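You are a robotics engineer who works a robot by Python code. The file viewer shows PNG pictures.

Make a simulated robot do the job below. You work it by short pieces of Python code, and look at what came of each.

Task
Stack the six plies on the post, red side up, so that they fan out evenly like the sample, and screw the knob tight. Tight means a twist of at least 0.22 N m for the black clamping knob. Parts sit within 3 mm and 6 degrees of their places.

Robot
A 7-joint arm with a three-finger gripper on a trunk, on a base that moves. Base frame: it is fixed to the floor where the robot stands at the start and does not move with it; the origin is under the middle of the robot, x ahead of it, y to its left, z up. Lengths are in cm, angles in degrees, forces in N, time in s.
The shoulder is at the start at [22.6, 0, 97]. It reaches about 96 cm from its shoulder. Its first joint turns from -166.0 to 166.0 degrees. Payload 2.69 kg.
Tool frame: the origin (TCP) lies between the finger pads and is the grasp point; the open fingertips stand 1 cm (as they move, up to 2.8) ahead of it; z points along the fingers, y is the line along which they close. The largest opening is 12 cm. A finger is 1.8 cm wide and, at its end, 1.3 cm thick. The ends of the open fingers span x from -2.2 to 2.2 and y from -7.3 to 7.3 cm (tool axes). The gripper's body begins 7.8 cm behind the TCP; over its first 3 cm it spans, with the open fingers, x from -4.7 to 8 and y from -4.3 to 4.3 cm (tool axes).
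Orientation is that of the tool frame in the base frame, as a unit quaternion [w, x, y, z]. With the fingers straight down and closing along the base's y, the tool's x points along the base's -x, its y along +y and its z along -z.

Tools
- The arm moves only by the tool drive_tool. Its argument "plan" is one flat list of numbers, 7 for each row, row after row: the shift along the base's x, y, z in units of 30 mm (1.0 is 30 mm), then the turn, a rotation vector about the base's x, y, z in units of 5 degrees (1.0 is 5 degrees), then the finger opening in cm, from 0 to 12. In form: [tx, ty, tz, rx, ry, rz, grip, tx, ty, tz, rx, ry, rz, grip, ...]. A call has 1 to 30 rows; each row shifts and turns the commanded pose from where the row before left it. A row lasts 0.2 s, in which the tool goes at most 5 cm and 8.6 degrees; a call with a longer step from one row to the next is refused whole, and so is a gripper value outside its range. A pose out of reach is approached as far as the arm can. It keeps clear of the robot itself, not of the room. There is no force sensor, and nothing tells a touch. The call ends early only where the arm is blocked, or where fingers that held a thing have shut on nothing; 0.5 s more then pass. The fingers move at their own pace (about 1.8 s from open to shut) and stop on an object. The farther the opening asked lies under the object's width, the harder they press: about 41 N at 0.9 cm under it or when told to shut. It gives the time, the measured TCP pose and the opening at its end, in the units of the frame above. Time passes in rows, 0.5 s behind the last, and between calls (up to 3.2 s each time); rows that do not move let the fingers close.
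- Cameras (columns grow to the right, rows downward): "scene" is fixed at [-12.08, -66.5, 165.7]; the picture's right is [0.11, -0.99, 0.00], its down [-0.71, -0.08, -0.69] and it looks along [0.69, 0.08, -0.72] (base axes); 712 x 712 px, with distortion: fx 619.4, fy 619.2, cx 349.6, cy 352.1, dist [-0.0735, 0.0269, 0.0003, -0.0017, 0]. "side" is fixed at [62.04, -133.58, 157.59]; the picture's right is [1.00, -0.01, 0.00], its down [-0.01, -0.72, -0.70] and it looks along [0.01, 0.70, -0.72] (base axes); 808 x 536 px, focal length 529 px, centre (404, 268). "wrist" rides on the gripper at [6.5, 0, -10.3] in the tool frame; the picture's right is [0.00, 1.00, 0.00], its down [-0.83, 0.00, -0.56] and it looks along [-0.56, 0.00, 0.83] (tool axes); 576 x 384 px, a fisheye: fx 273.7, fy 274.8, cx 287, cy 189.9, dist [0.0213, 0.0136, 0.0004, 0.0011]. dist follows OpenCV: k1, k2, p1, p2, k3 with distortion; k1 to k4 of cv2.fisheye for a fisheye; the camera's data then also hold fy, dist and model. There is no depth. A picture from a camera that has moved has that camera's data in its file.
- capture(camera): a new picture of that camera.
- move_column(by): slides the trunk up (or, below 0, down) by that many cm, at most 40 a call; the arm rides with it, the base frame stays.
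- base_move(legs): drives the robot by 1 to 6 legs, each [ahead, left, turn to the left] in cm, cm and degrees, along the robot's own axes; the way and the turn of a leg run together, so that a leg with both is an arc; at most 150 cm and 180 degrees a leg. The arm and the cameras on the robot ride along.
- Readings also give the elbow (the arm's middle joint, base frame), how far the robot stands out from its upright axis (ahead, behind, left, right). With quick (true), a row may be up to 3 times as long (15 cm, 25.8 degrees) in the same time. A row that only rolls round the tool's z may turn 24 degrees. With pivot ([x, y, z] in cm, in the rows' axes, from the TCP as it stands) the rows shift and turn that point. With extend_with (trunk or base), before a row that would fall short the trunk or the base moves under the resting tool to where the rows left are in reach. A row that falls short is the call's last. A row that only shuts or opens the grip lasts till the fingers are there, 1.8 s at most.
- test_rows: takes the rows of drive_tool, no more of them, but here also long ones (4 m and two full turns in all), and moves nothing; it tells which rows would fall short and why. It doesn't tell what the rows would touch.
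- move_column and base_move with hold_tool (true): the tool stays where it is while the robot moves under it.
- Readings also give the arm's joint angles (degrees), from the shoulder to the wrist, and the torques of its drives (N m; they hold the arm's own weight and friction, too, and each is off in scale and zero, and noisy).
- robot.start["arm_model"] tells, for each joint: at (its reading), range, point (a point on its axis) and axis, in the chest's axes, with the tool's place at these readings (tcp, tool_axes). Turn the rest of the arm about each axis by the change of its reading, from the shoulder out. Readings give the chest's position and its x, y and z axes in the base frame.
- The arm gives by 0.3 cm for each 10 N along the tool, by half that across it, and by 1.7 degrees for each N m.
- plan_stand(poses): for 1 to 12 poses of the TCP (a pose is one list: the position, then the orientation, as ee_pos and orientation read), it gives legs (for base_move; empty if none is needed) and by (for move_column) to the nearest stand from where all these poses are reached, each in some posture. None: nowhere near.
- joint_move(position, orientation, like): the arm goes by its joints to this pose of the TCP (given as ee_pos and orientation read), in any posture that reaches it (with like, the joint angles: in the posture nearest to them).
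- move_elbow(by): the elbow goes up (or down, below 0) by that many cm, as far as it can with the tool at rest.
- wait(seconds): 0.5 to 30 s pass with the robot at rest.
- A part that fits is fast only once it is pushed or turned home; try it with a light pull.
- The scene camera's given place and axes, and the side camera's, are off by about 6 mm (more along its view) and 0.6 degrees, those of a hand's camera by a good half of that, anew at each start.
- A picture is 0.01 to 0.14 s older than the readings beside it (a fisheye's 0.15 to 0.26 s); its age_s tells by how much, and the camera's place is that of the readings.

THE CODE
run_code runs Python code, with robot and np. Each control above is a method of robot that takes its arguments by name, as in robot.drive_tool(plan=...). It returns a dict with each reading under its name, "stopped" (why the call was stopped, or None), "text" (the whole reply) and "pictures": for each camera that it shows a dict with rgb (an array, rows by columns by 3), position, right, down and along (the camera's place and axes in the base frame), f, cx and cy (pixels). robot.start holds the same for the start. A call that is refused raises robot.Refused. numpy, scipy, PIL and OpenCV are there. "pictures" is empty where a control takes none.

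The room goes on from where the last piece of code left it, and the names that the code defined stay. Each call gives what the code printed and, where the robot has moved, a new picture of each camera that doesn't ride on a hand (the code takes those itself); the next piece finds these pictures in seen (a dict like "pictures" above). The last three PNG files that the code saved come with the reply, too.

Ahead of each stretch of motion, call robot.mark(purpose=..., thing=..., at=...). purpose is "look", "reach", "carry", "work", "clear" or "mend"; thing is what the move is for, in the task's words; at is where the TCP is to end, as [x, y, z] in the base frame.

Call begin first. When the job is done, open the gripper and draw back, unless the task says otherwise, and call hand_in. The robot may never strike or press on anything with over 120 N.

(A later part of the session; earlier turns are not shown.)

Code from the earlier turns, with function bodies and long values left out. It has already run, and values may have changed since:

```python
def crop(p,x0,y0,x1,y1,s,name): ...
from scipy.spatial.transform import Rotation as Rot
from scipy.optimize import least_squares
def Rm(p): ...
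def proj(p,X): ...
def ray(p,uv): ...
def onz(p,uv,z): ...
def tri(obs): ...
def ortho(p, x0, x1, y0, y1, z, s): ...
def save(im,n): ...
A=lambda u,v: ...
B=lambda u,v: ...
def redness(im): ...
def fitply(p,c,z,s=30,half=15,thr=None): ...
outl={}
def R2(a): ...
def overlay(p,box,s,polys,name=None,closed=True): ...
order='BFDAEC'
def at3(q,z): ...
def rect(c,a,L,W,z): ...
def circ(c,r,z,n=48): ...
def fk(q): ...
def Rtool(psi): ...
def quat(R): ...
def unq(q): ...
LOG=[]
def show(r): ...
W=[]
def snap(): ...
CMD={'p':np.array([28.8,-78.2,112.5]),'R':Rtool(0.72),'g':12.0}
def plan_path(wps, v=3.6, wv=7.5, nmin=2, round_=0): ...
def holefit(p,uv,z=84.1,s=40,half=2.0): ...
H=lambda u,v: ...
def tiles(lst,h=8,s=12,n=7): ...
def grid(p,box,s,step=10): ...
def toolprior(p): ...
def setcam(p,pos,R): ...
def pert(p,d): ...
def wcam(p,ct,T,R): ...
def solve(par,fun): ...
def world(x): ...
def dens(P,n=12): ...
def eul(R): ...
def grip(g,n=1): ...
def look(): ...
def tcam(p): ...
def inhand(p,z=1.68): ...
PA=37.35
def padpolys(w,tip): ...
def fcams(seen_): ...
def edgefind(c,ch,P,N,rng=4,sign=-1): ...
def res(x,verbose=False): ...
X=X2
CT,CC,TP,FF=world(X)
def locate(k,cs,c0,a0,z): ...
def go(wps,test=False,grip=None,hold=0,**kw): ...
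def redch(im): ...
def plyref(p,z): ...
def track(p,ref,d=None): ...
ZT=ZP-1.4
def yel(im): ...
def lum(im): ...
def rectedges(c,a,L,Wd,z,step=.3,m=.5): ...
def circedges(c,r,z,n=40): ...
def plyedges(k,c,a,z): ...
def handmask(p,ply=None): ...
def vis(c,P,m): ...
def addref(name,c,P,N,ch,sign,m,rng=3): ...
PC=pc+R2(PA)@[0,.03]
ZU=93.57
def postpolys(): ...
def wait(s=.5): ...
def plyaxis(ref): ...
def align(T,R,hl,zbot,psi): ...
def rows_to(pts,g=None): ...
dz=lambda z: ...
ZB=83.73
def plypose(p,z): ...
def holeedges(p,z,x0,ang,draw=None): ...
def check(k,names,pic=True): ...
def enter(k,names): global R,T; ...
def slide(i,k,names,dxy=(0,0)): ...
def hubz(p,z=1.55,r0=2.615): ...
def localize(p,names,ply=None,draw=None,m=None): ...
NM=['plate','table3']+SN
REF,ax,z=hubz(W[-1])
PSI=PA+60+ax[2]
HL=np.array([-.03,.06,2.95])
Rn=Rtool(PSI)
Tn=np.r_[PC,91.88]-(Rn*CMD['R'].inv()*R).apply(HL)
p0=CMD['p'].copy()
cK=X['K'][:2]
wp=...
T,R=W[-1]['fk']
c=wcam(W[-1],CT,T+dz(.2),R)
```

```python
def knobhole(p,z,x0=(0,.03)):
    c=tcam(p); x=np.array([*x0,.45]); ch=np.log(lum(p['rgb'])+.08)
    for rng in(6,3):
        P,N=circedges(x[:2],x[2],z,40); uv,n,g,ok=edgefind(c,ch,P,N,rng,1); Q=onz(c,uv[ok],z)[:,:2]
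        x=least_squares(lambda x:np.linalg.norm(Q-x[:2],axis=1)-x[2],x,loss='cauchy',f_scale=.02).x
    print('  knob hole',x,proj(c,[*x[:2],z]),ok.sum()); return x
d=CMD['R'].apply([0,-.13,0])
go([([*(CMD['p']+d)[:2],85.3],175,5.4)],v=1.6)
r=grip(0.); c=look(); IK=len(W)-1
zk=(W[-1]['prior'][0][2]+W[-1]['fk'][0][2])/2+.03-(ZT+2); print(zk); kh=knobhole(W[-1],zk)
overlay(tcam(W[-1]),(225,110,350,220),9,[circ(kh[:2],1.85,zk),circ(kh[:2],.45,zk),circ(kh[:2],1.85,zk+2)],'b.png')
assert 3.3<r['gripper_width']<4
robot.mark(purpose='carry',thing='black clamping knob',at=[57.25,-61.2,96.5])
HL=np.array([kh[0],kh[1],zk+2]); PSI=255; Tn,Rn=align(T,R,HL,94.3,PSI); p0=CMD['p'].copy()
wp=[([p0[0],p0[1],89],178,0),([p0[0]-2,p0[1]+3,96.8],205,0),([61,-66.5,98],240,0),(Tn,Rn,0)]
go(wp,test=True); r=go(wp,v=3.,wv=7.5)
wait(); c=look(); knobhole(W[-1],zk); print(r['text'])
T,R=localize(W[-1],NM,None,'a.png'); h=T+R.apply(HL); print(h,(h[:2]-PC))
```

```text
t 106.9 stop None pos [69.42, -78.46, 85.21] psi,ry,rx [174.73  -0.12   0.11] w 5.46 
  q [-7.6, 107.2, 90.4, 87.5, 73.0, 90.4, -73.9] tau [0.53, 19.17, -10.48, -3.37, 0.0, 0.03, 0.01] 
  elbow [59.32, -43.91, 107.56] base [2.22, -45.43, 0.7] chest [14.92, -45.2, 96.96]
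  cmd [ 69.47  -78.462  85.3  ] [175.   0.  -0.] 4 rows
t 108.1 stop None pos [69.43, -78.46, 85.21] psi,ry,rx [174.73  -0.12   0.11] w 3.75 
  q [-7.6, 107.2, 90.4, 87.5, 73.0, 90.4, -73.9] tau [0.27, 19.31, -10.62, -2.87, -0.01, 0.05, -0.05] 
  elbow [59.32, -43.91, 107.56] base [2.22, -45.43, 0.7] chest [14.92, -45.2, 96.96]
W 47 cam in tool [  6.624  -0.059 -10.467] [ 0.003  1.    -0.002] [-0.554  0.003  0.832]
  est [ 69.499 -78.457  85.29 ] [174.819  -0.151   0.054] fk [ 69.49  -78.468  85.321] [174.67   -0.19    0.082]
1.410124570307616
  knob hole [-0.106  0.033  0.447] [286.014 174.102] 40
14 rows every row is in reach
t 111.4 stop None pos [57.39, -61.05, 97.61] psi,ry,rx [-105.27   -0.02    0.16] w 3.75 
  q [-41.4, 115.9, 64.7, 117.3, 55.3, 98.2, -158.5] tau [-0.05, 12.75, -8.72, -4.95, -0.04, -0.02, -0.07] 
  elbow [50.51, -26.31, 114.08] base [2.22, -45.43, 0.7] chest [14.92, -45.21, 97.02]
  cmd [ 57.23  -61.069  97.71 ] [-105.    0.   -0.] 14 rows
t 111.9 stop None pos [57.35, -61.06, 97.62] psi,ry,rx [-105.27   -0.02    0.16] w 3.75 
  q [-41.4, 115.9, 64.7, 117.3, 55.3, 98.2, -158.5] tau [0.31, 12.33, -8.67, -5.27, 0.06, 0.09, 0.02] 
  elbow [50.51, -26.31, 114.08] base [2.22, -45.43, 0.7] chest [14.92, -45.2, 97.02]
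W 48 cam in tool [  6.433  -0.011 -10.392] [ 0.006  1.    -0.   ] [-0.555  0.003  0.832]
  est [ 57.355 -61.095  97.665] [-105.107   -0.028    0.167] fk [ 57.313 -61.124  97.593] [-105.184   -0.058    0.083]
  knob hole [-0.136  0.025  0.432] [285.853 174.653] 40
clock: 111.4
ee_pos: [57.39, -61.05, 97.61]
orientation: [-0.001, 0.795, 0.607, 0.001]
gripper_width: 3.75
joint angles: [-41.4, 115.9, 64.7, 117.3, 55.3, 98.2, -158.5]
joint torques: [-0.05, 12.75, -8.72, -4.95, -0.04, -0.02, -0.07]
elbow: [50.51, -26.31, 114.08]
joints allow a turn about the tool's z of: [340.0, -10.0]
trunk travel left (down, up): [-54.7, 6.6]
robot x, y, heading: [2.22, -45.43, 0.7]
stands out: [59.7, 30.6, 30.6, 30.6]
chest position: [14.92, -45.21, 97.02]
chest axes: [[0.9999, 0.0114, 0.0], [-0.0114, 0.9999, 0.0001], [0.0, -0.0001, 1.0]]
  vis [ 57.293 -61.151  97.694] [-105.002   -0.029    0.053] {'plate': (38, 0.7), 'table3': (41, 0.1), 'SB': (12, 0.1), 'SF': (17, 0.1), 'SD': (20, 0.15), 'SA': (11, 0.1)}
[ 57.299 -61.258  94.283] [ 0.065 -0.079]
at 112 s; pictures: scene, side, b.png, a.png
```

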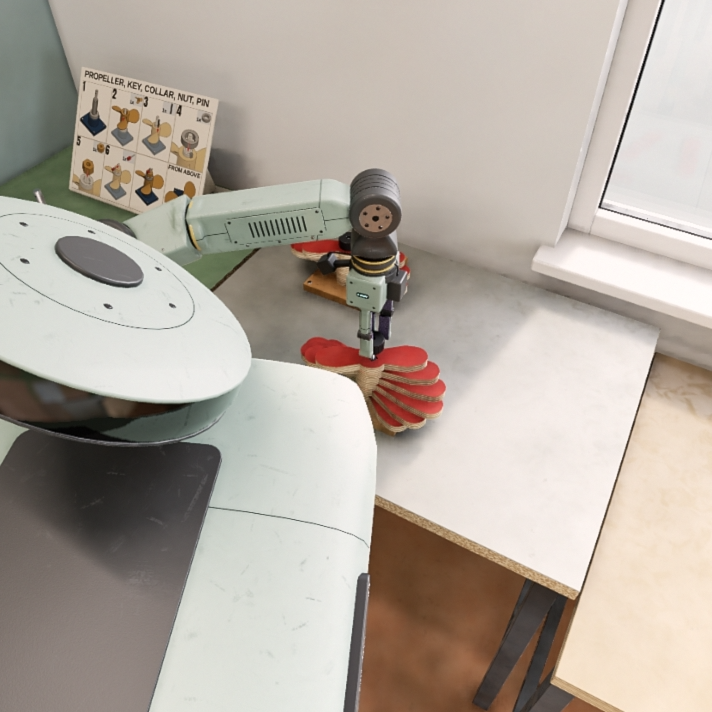

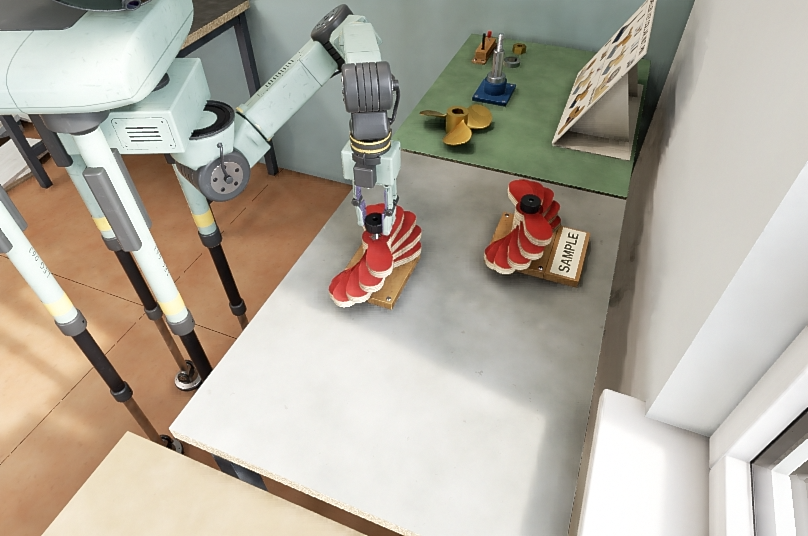

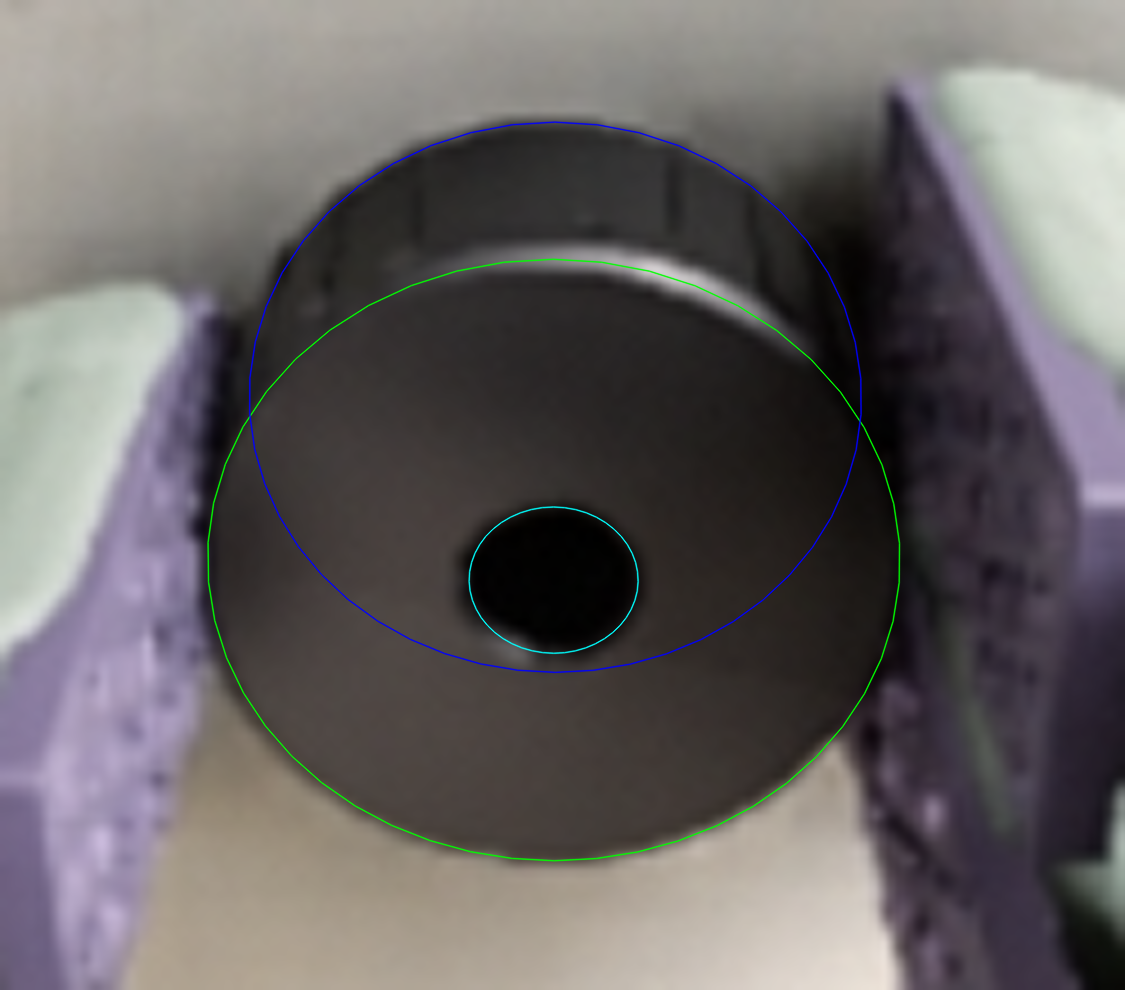

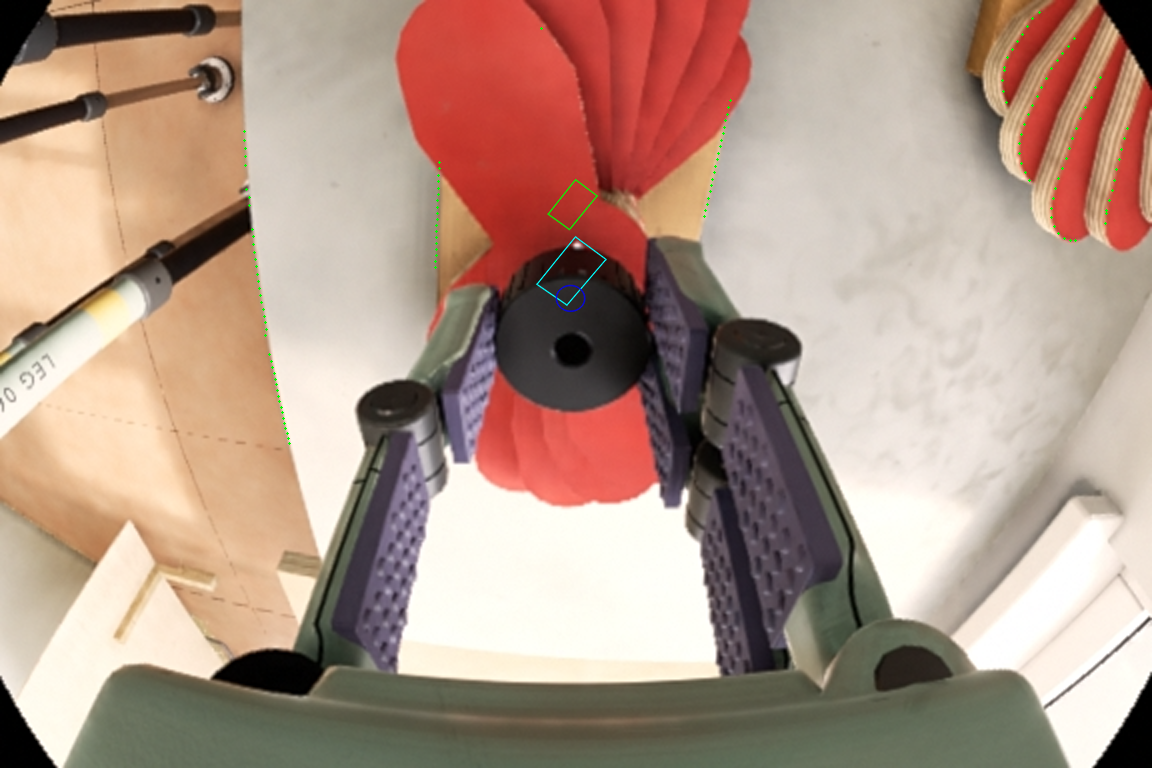

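```python
def stackpolys(): return [at3(outl[k]@R2(PA+12*i).T+PC,ZB+1.4*(i+1)) for i,k in enumerate(order)]
overlay(W[-1]['cam'],(185,0,395,270),5,stackpolys()+[rect(PC,PA,2.05,1.25,ZB+8.4)],'a.png')
s1,s2=fcams(seen)
pol=[circ(h[:2],1.88,h[2]),circ(h[:2],1.88,h[2]+2),circ(PC,.4,ZU),circ(PC,.4,ZB+8.4)]
save(np.hstack([overlay(s2,(355,205,395,255),16,pol),overlay(s2,(355,205,395,255),16,[])]),'b.png')
```

```text
at 112 s; pictures: a.png, b.png
```

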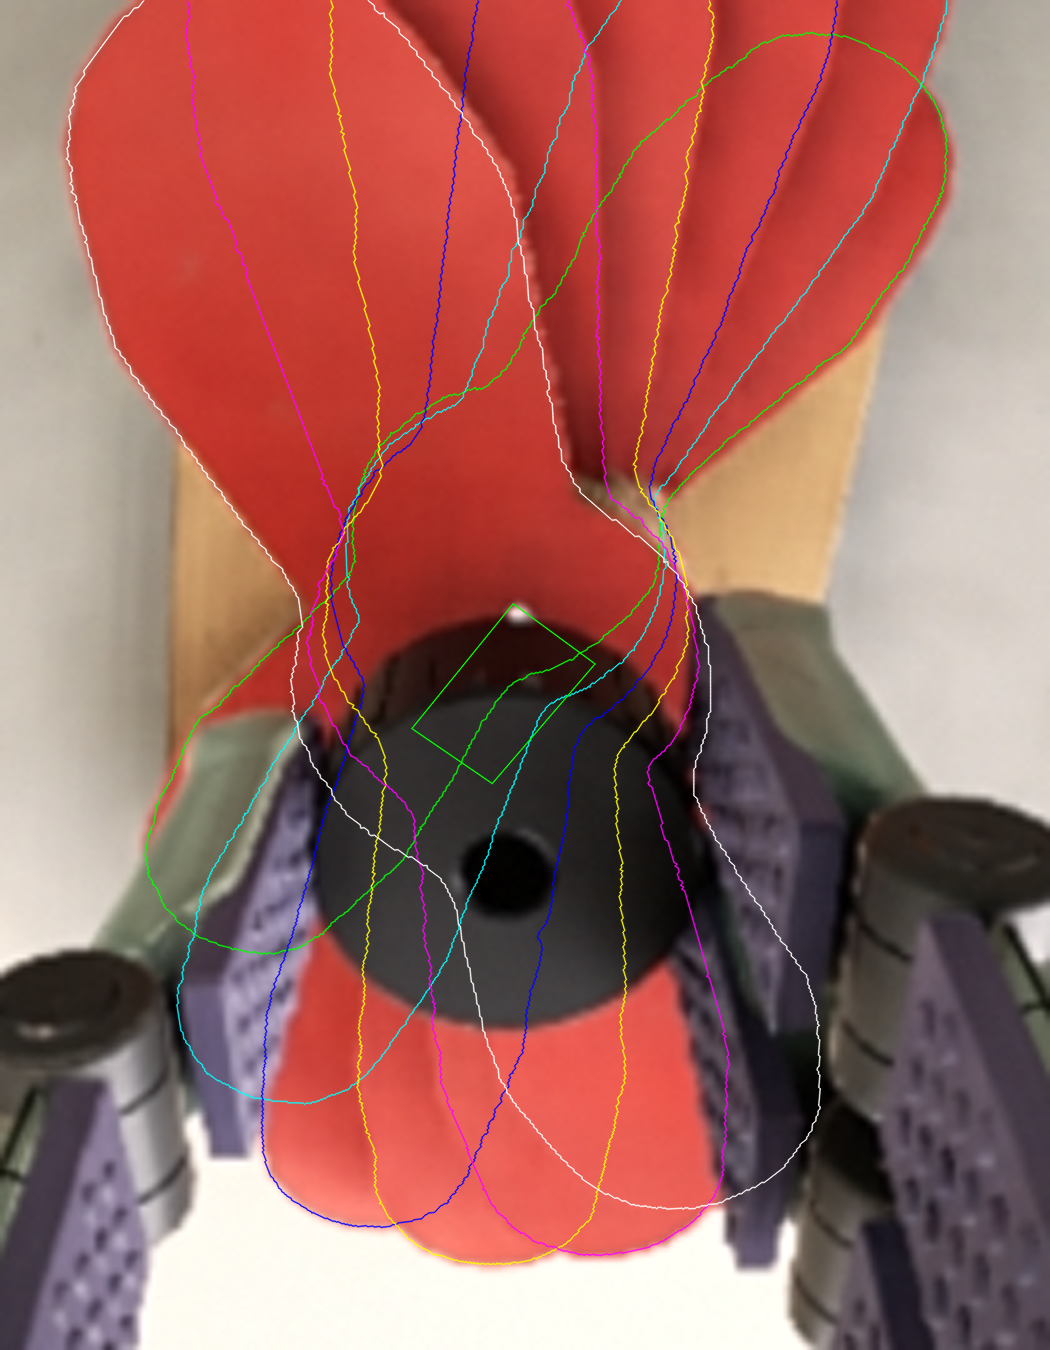

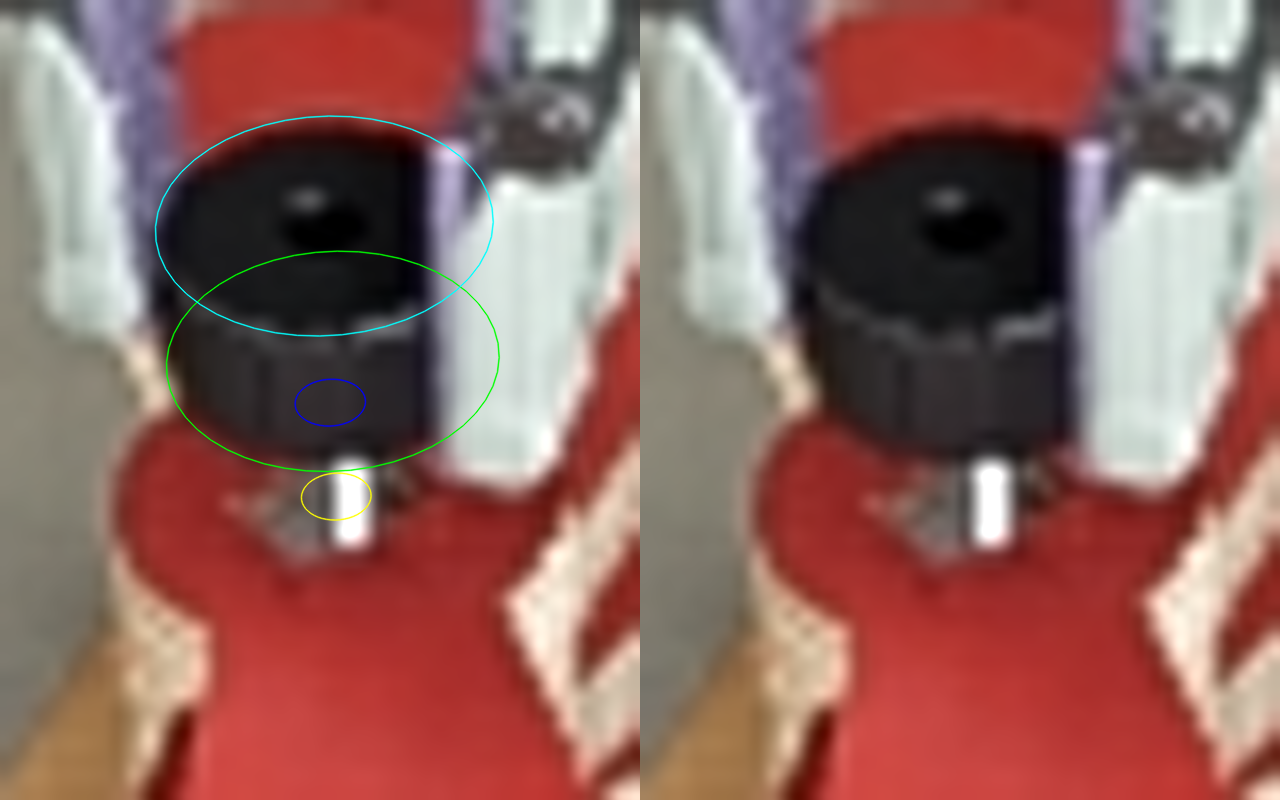

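```python
def jac(q):
    t0,R0,_=fk(q); J=np.zeros((6,7))
    for i in range(7):
        q2=np.array(q,float); q2[i]+=.01; t,R_,_=fk(q2)
        J[:3,i]=(t-t0)/100/np.radians(.01); J[3:,i]=Rot.from_matrix(R_@R0.T).as_rotvec()/np.radians(.01)
    return J
TAU0=np.array([.25,12.45,-9.05,-5.05,0,.06,-.035])
def force(r):
    J=jac(r['joint angles']); w=1/np.array([.3,.35,.25,.25,.08,.08]); e=(TAU0-r['joint torques'])
    F=np.linalg.lstsq(J[:3,:6].T*w[:,None],e[:6]*w,rcond=None)[0]; print('  force on hand',np.round(F,1),'twist',round(-e[6],2)); return F,-e[6]
def knobcheck(pic='a.png'):
    c=look(); T,R=localize(W[-1],NM,None); kh=knobhole(W[-1],zk,HL[:2]); h=T+R.apply(HL); print('  knob bottom',h,h[:2]-PC); F=force(LOG[-1])
    if pic: overlay(W[-1]['cam'],(185,60,395,270),4,stackpolys()[5:],pic)
    return T,R,F
CMD['p']=T.copy()
Tn=np.r_[T[:2]+[-.035,.08],94.0+HL[2]]
r=rows_to([(Tn+dz(z),None) for z in(0,-.2,-.4,-.6,-.72,-.74)])
T,R,F=knobcheck()
```

```text
t 113.2 stop None pos [57.23, -60.88, 96.45] psi,ry,rx [-105.27   -0.02    0.16] w 3.75 
  q [-41.8, 115.3, 65.7, 118.6, 56.1, 97.2, -158.7] tau [0.14, 12.07, -8.73, -4.97, 0.11, 0.02, -0.05] 
  elbow [51.04, -25.47, 113.66] base [2.22, -45.43, 0.7] chest [14.92, -45.2, 97.02]
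  cmd [ 57.258 -61.071  96.67 ] [-105.    0.   -0.] 6 rows
W 49 cam in tool [  6.452   0.056 -10.312] [ 0.006  1.    -0.   ] [-0.555  0.004  0.832]
  est [ 57.271 -60.917  96.456] [-105.092   -0.022    0.156] fk [ 57.283 -60.933  96.478] [-105.111    0.035    0.183]
  vis [ 57.262 -61.063  96.703] [-104.957    0.003    0.098] {'plate': (33, 0.51), 'table3': (41, 0.11), 'SB': (12, 0.15), 'SF': (16, 0.1), 'SD': (19, 0.1), 'SA': (9, 0.1)}
  knob hole [-0.149  0.019  0.435] [285.73  174.884] 40
  knob bottom [ 57.266 -61.167  93.292] [0.032 0.012]
  force on hand [-0.5  0.1  1.2] twist -0.02
at 113 s; pictures: scene, side, a.png
```

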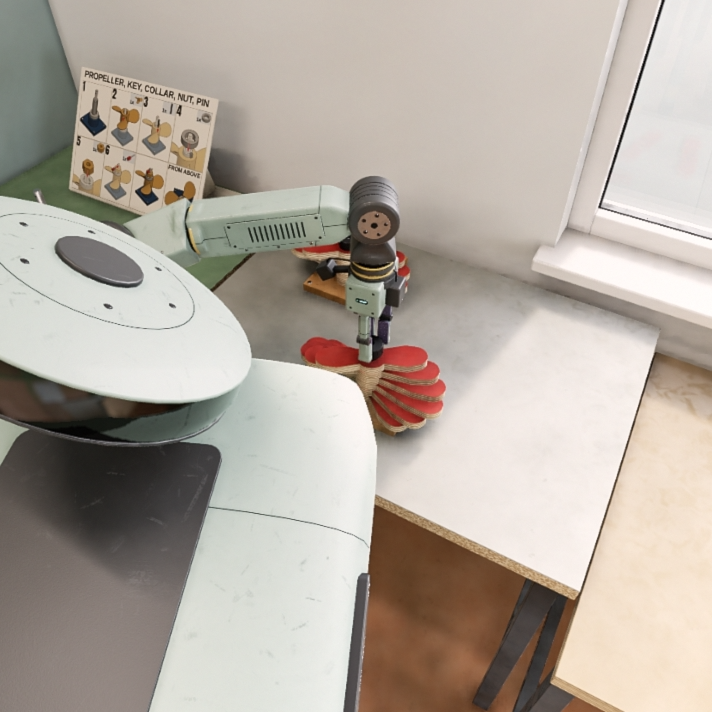

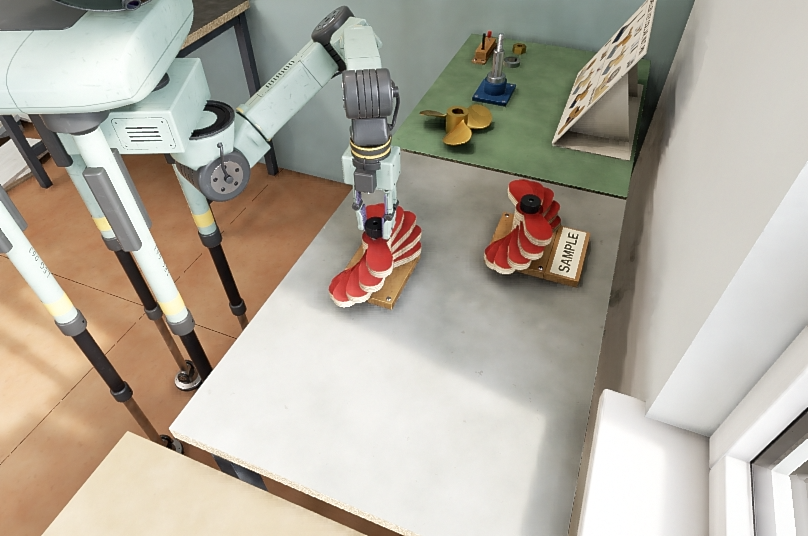

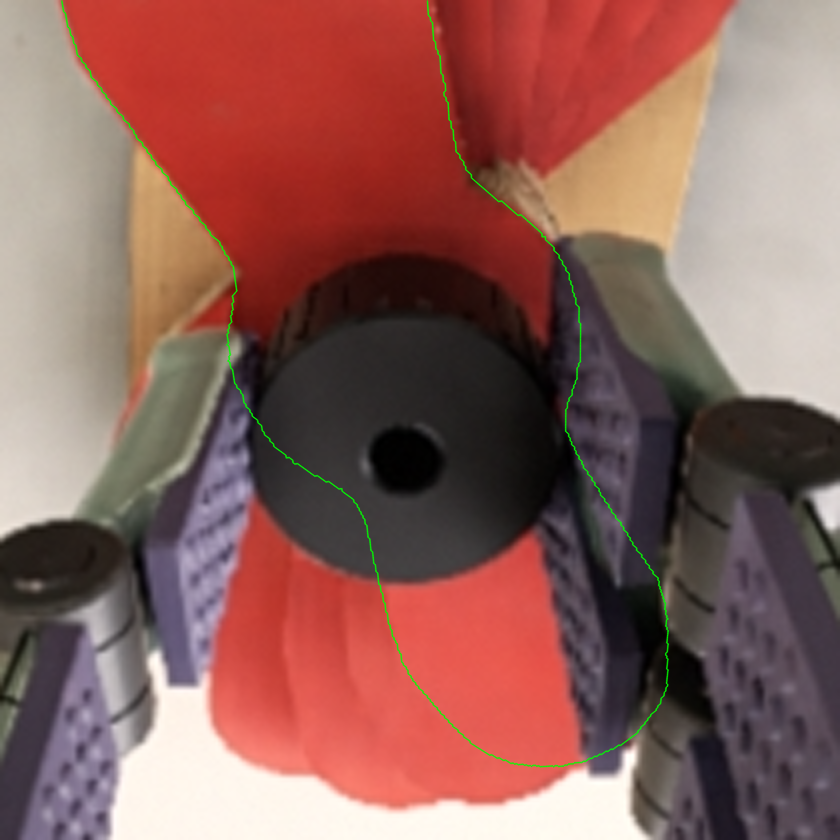

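```python
p0=CMD['p']+[0,-.05,0]
r=rows_to([(p0+dz(z),None) for z in(-.15,-.3,-.31)])
T,R,F=knobcheck()
```

```text
t 114.0 stop None pos [57.21, -60.9, 96.22] psi,ry,rx [-105.27   -0.02    0.16] w 3.75 
  q [-41.5, 114.6, 65.6, 118.9, 56.6, 97.5, -159.2] tau [0.53, 12.05, -8.54, -4.93, -0.06, 0.06, -0.05] 
  elbow [50.67, -26.1, 113.37] base [2.22, -45.43, 0.7] chest [14.98, -45.28, 96.9]
  cmd [ 57.258 -61.121  96.36 ] [-105.    0.   -0.] 3 rows
W 50 cam in tool [  6.395  -0.001 -10.342] [0.005 1.    0.001] [-0.555  0.002  0.832]
  est [ 57.207 -60.953  96.241] [-105.134    0.002    0.169] fk [ 57.228 -60.967  96.267] [-105.139    0.013    0.163]
  vis [ 57.255 -61.057  96.407] [-105.039   -0.009    0.09 ] {'plate': (33, 0.7), 'table3': (41, 0.1), 'SB': (12, 0.15), 'SF': (15, 0.09), 'SD': (18, 0.1), 'SA': (9, 0.11)}
  knob hole [-0.155  0.02   0.418] [285.762 174.996] 40
  knob bottom [ 57.26  -61.162  92.997] [0.026 0.017]
  force on hand [0.2 0.1 1.5] twist -0.02
at 114 s; pictures: scene, side, a.png
```

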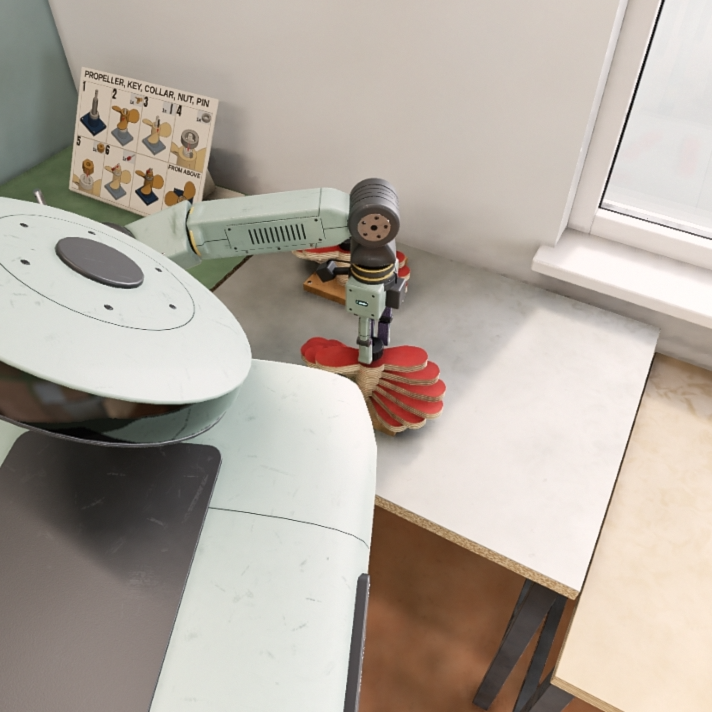

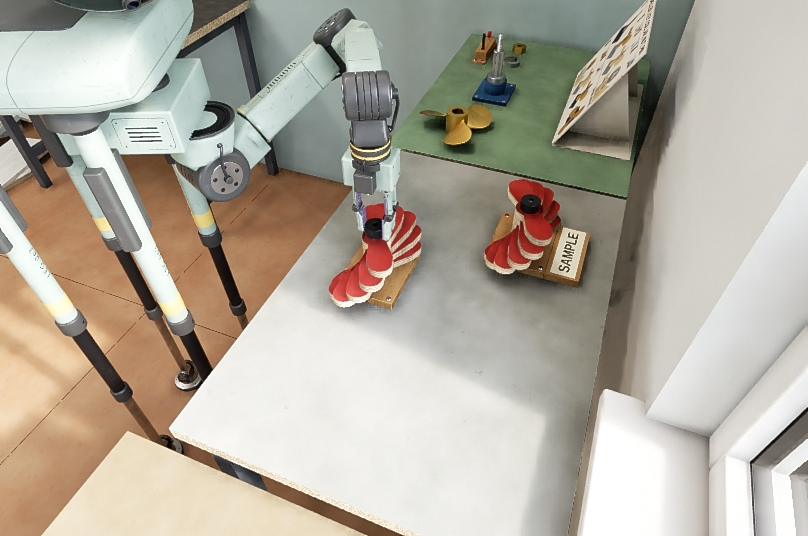

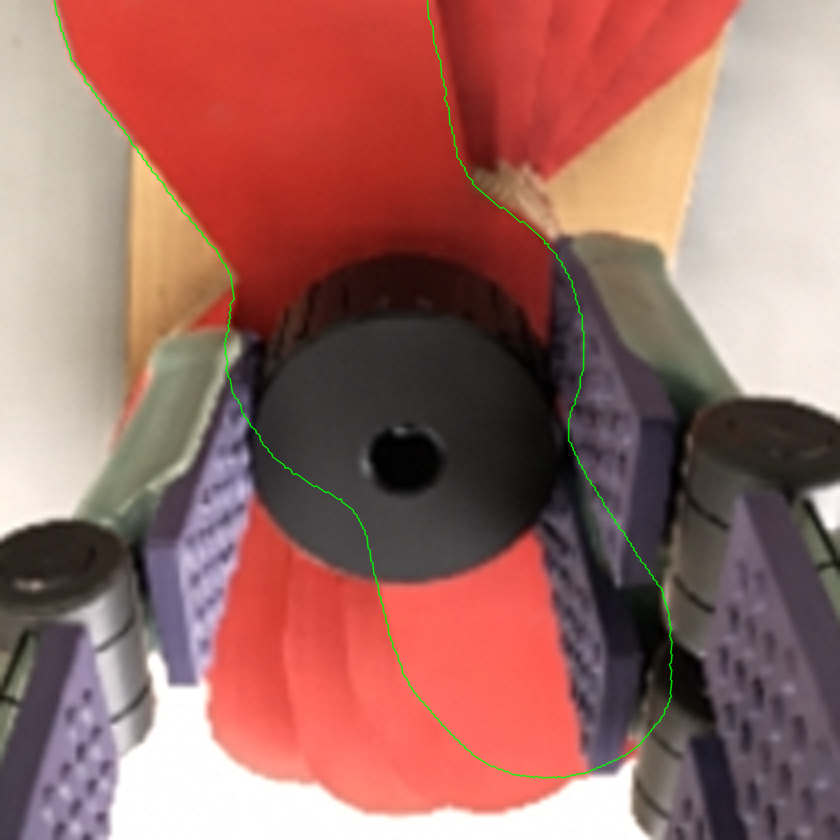

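```python
p0=CMD['p'].copy()
r=rows_to([(p0+dz(z),None) for z in(-.15,-.29,-.30)])
T,R,F=knobcheck()
```

```text
t 114.8 stop None pos [57.42, -60.93, 95.93] psi,ry,rx [-105.28    0.05    0.25] w 3.75 
  q [-41.4, 114.5, 65.9, 119.0, 56.8, 97.3, -159.2] tau [0.23, 12.3, -8.99, -4.68, -0.04, 0.1, -0.05] 
  elbow [50.77, -25.81, 113.35] base [2.22, -45.43, 0.7] chest [14.99, -45.29, 96.9]
  cmd [ 57.258 -61.121  96.06 ] [-105.    0.   -0.] 3 rows
W 51 cam in tool [  6.414  -0.144 -10.314] [0.005 1.    0.002] [-0.556  0.002  0.831]
  est [ 57.347 -60.959  95.94 ] [-105.125    0.097    0.238] fk [ 57.271 -61.017  96.051] [-105.172    0.048    0.175]
  vis [ 57.263 -61.072  96.175] [-105.069    0.062    0.129] {'plate': (32, 0.6), 'table3': (41, 0.1), 'SB': (11, 0.1), 'SF': (15, 0.01), 'SD': (18, 0.1), 'SA': (7, 0.1)}
  knob hole [-0.157  0.021  0.423] [285.771 175.025] 40
  knob bottom [ 57.264 -61.175  92.765] [0.03  0.005]
  force on hand [ 0.3 -0.1  0.6] twist -0.02
at 115 s; pictures: scene, side, a.png
```

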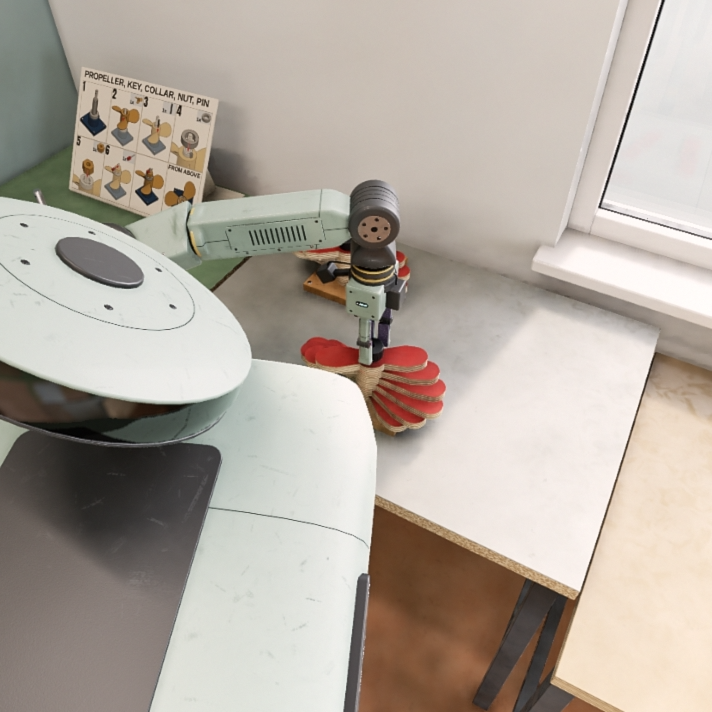

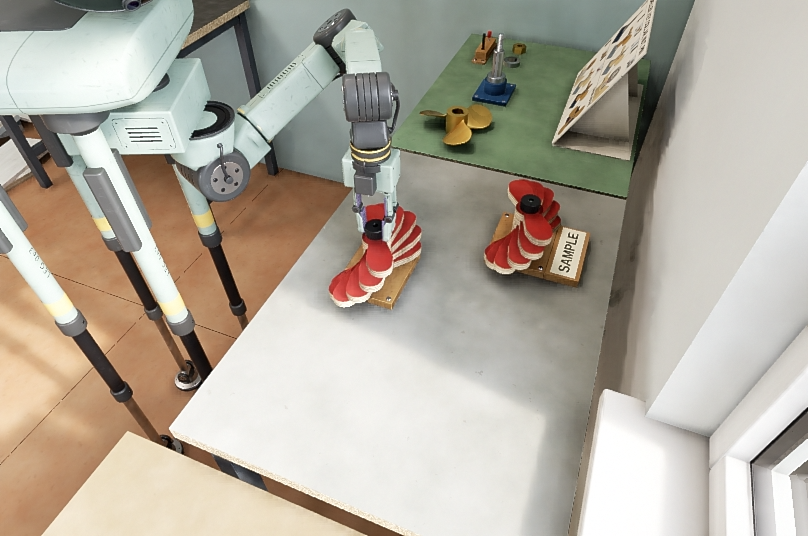

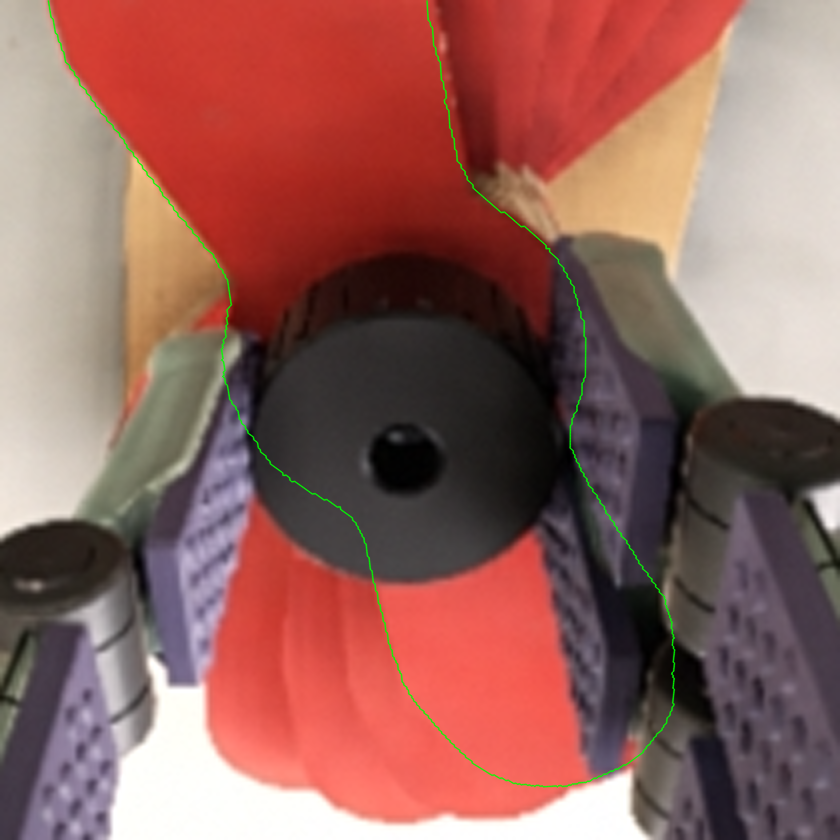

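```python
p0=CMD['p'].copy()
r=rows_to([(p0+dz(z),None) for z in(-.15,-.29,-.30)])
T,R,F=knobcheck()
```

```text
t 115.5 stop None pos [57.41, -60.93, 95.93] psi,ry,rx [-105.27   -0.11    0.23] w 3.75 
  q [-41.4, 114.5, 65.9, 119.1, 56.9, 97.1, -159.2] tau [1.58, 11.69, -6.19, -2.94, -0.94, 0.08, -0.03] 
  elbow [50.77, -25.81, 113.35] base [2.22, -45.43, 0.7] chest [14.97, -45.27, 96.92]
  cmd [ 57.258 -61.121  95.76 ] [-105.    0.   -0.] 3 rows
W 52 cam in tool [  6.405  -0.163 -10.322] [0.007 1.    0.002] [-0.558  0.003  0.83 ]
  est [ 57.329 -60.977  95.953] [-105.071   -0.043    0.141] fk [ 57.27  -61.088  96.017] [-105.242   -0.075    0.041]
  vis [ 57.259 -61.067  96.035] [-105.001   -0.052    0.019] {'plate': (31, 0.52), 'table3': (41, 0.11), 'SB': (11, 0.1), 'SF': (15, 0.1), 'SD': (18, 0.1), 'SA': (6, 0.1)}
  knob hole [-0.15   0.027  0.436] [285.89  174.907] 40
  knob bottom [ 57.267 -61.177  92.625] [0.033 0.003]
  force on hand [3.8 0.4 8.8] twist 0.01
at 116 s; pictures: scene, side, a.png
```

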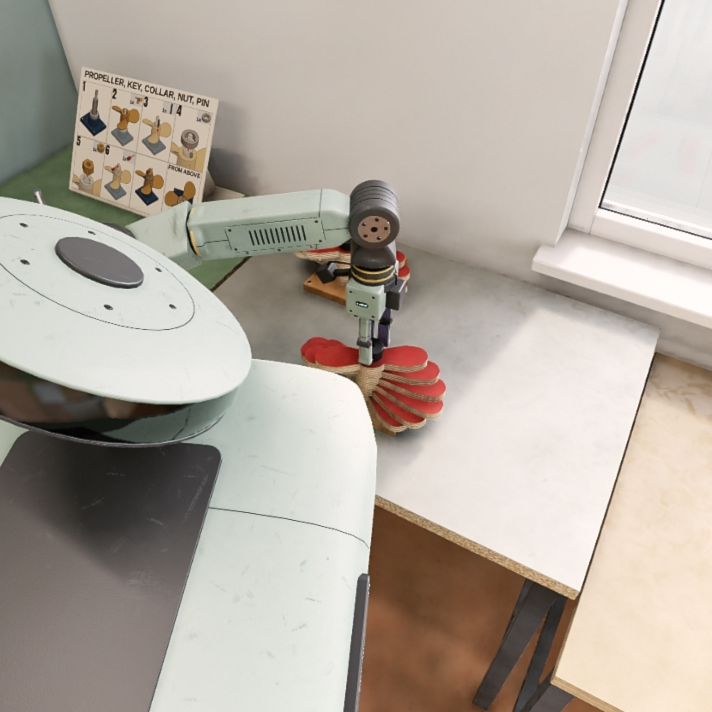

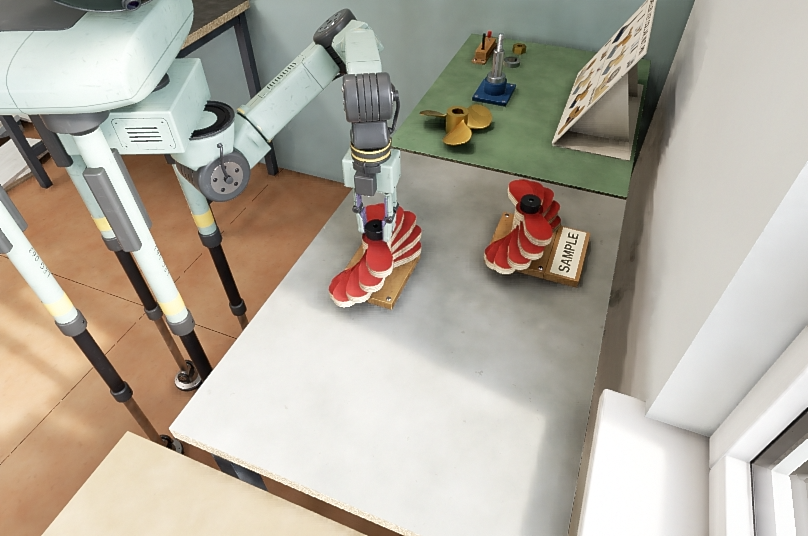

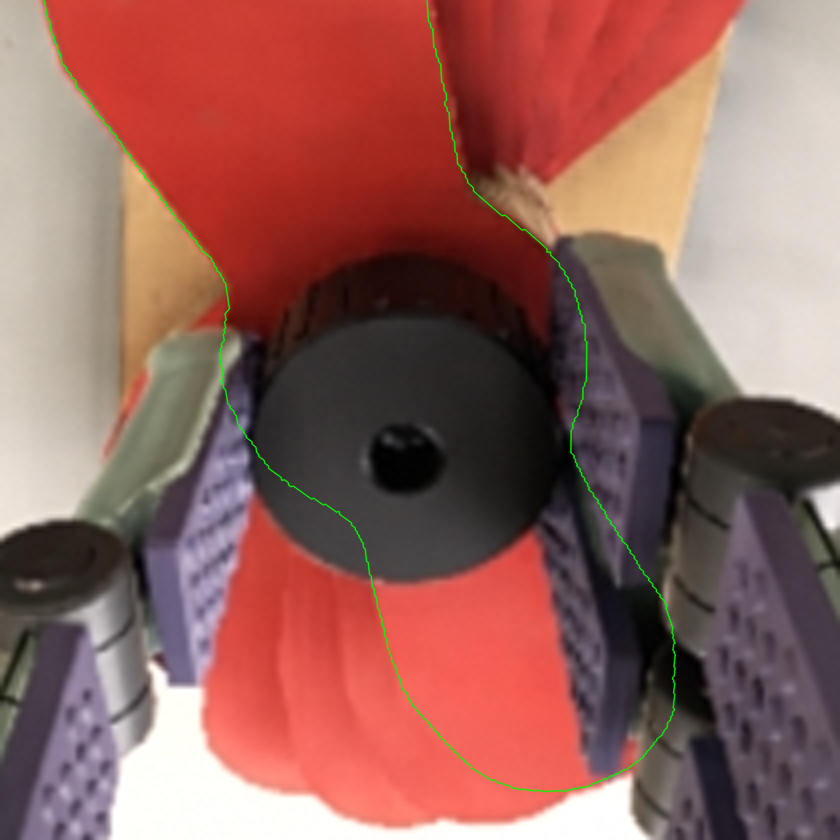

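```python
TURN=0; KL=[(0,T[2],W[-1]['fk'][0][2])]
def turn(deg,feed,n,ecc=(0,0),g=None):
    global TURN
    e=np.array([*ecc,0.]); c0=CMD['p']+CMD['R'].apply(e); R0=CMD['R']; pts=[]
    for i in range(1,n+1):
        Rn=Rot.from_euler('z',-deg*i/n,degrees=True)*R0; pts.append((c0-dz(feed*i/n)-Rn.apply(e),Rn))
    r=rows_to(pts,g); TURN+=deg; return r
robot.mark(purpose='work',thing='black clamping knob',at=[57.25,-61.2,95.6])
r=turn(160,.08,19,(-.11,.03))
T,R,F=knobcheck(); KL.append((TURN,T[2],W[-1]['fk'][0][2])); print(KL)
```

```text
t 119.7 stop None pos [57.27, -61.25, 95.88] psi,ry,rx [94.78 -0.08 -0.08] w 3.75 
  q [-37.5, 107.4, 62.8, 119.1, 60.9, 103.6, -3.6] tau [1.17, 12.39, -7.47, -2.88, -0.87, 0.12, -0.05] 
  elbow [53.48, -26.43, 109.48] base [2.22, -45.43, 0.7] chest [14.99, -45.27, 96.94]
  cmd [ 57.298 -61.342  95.68 ] [95.  0. -0.] 19 rows
W 53 cam in tool [  6.46   -0.037 -10.34 ] [0.005 1.    0.   ] [-0.556  0.002  0.831]
  est [ 57.273 -61.224  95.904] [94.921 -0.093 -0.046] fk [ 57.263 -61.272  95.893] [94.875 -0.056 -0.033]
  vis [ 57.6   -60.356  95.718] [96.47  -0.108 -0.101] {'plate': (45, 0.9), 'table3': (36, 0.86), 'SB': (17, 0.66), 'SF': (19, 0.32), 'SD': (24, 0.5), 'SA': (10, 0.41)}
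  knob hole [-0.011 -0.019  0.463] [284.924 172.392] 40
  knob bottom [ 57.562 -60.261  92.307] [0.328 0.918]
  force on hand [ 4.  -0.1  5.3] twist -0.02
[(0, np.float64(96.03479001831316), np.float64(96.01717005510595)), (160, np.float64(95.71768898794056), np.float64(95.89297448373839))]
at 120 s; pictures: scene, side, a.png
```

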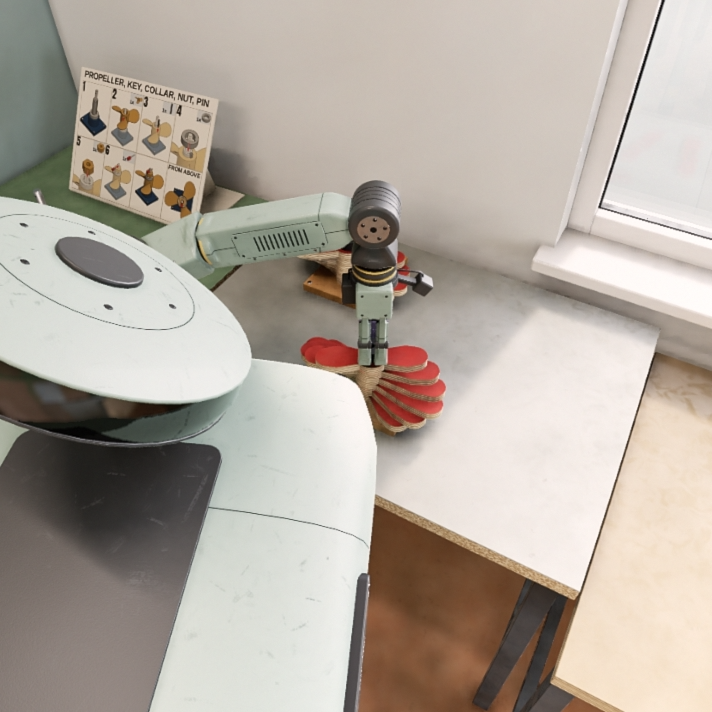

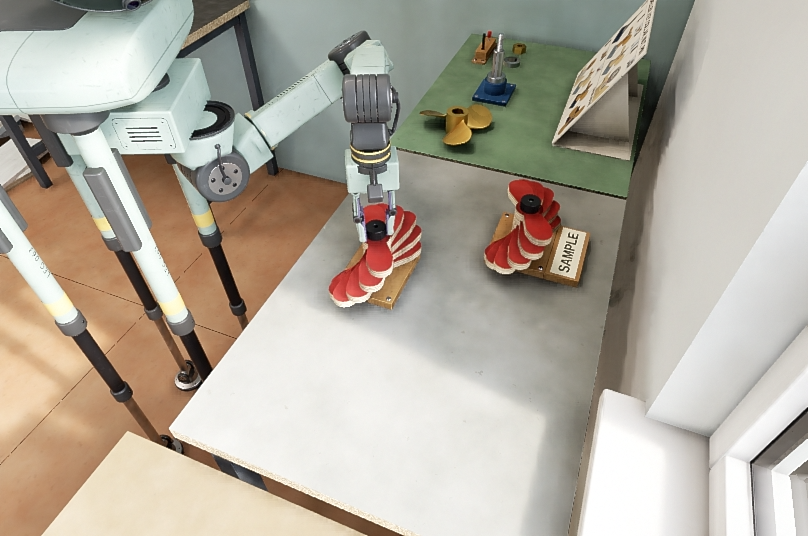

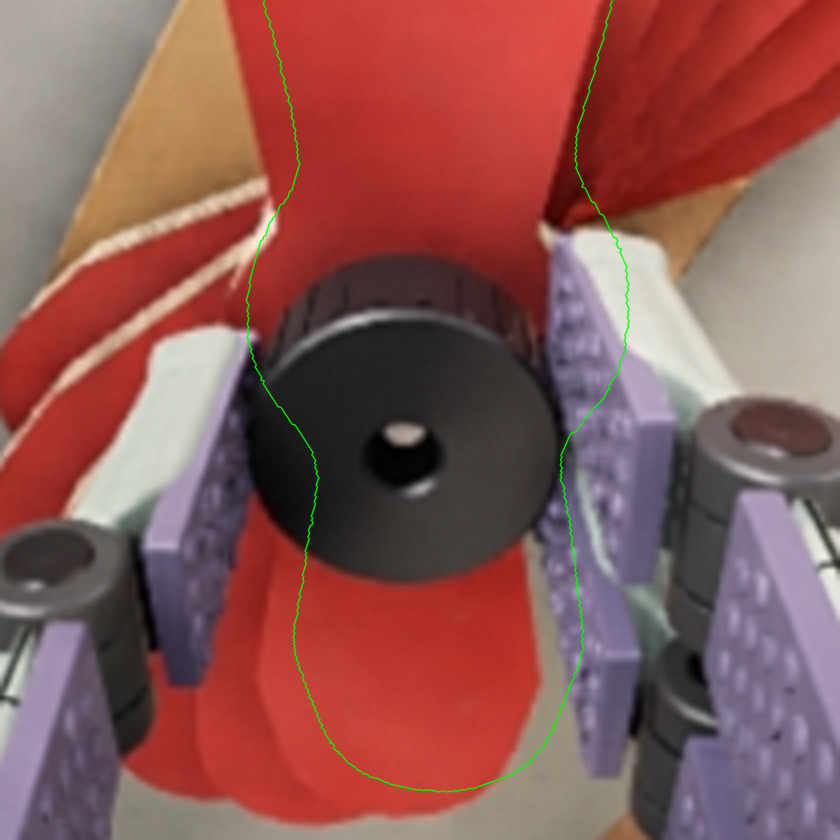

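```python
def reloc(p,yaws=(0,2,4,6,8)):
    import io,contextlib
    best=None
    for y in yaws:
        q=dict(p); Rz=Rot.from_euler('z',y,degrees=True); q['prior']=(p['prior'][0],Rz*p['prior'][1]); q['fk']=(p['fk'][0],Rz*p['fk'][1]); f=io.StringIO()
        with contextlib.redirect_stdout(f): T,R=localize(q,NM,None)
        e=np.linalg.norm(T-p['fk'][0])
        if best is None or e<best[0]: best=(e,q,f.getvalue())
    p['vis']=best[1]['vis']; p['cam']=best[1]['cam']; print(best[2],end=''); return p['vis']
T,R=reloc(W[-1]); KL[-1]=(TURN,T[2],W[-1]['fk'][0][2])
overlay(W[-1]['cam'],(185,60,395,270),4,stackpolys()[5:],'a.png')
```

```text
vis [ 57.305 -61.112  95.921] [97.852 -0.143 -0.098] {'plate': (44, 0.31), 'table3': (34, 0.21), 'SB': (17, 0.19), 'SF': (20, 0.1), 'SD': (25, 0.18), 'SA': (11, 0.2)}
at 120 s; pictures: a.png
```

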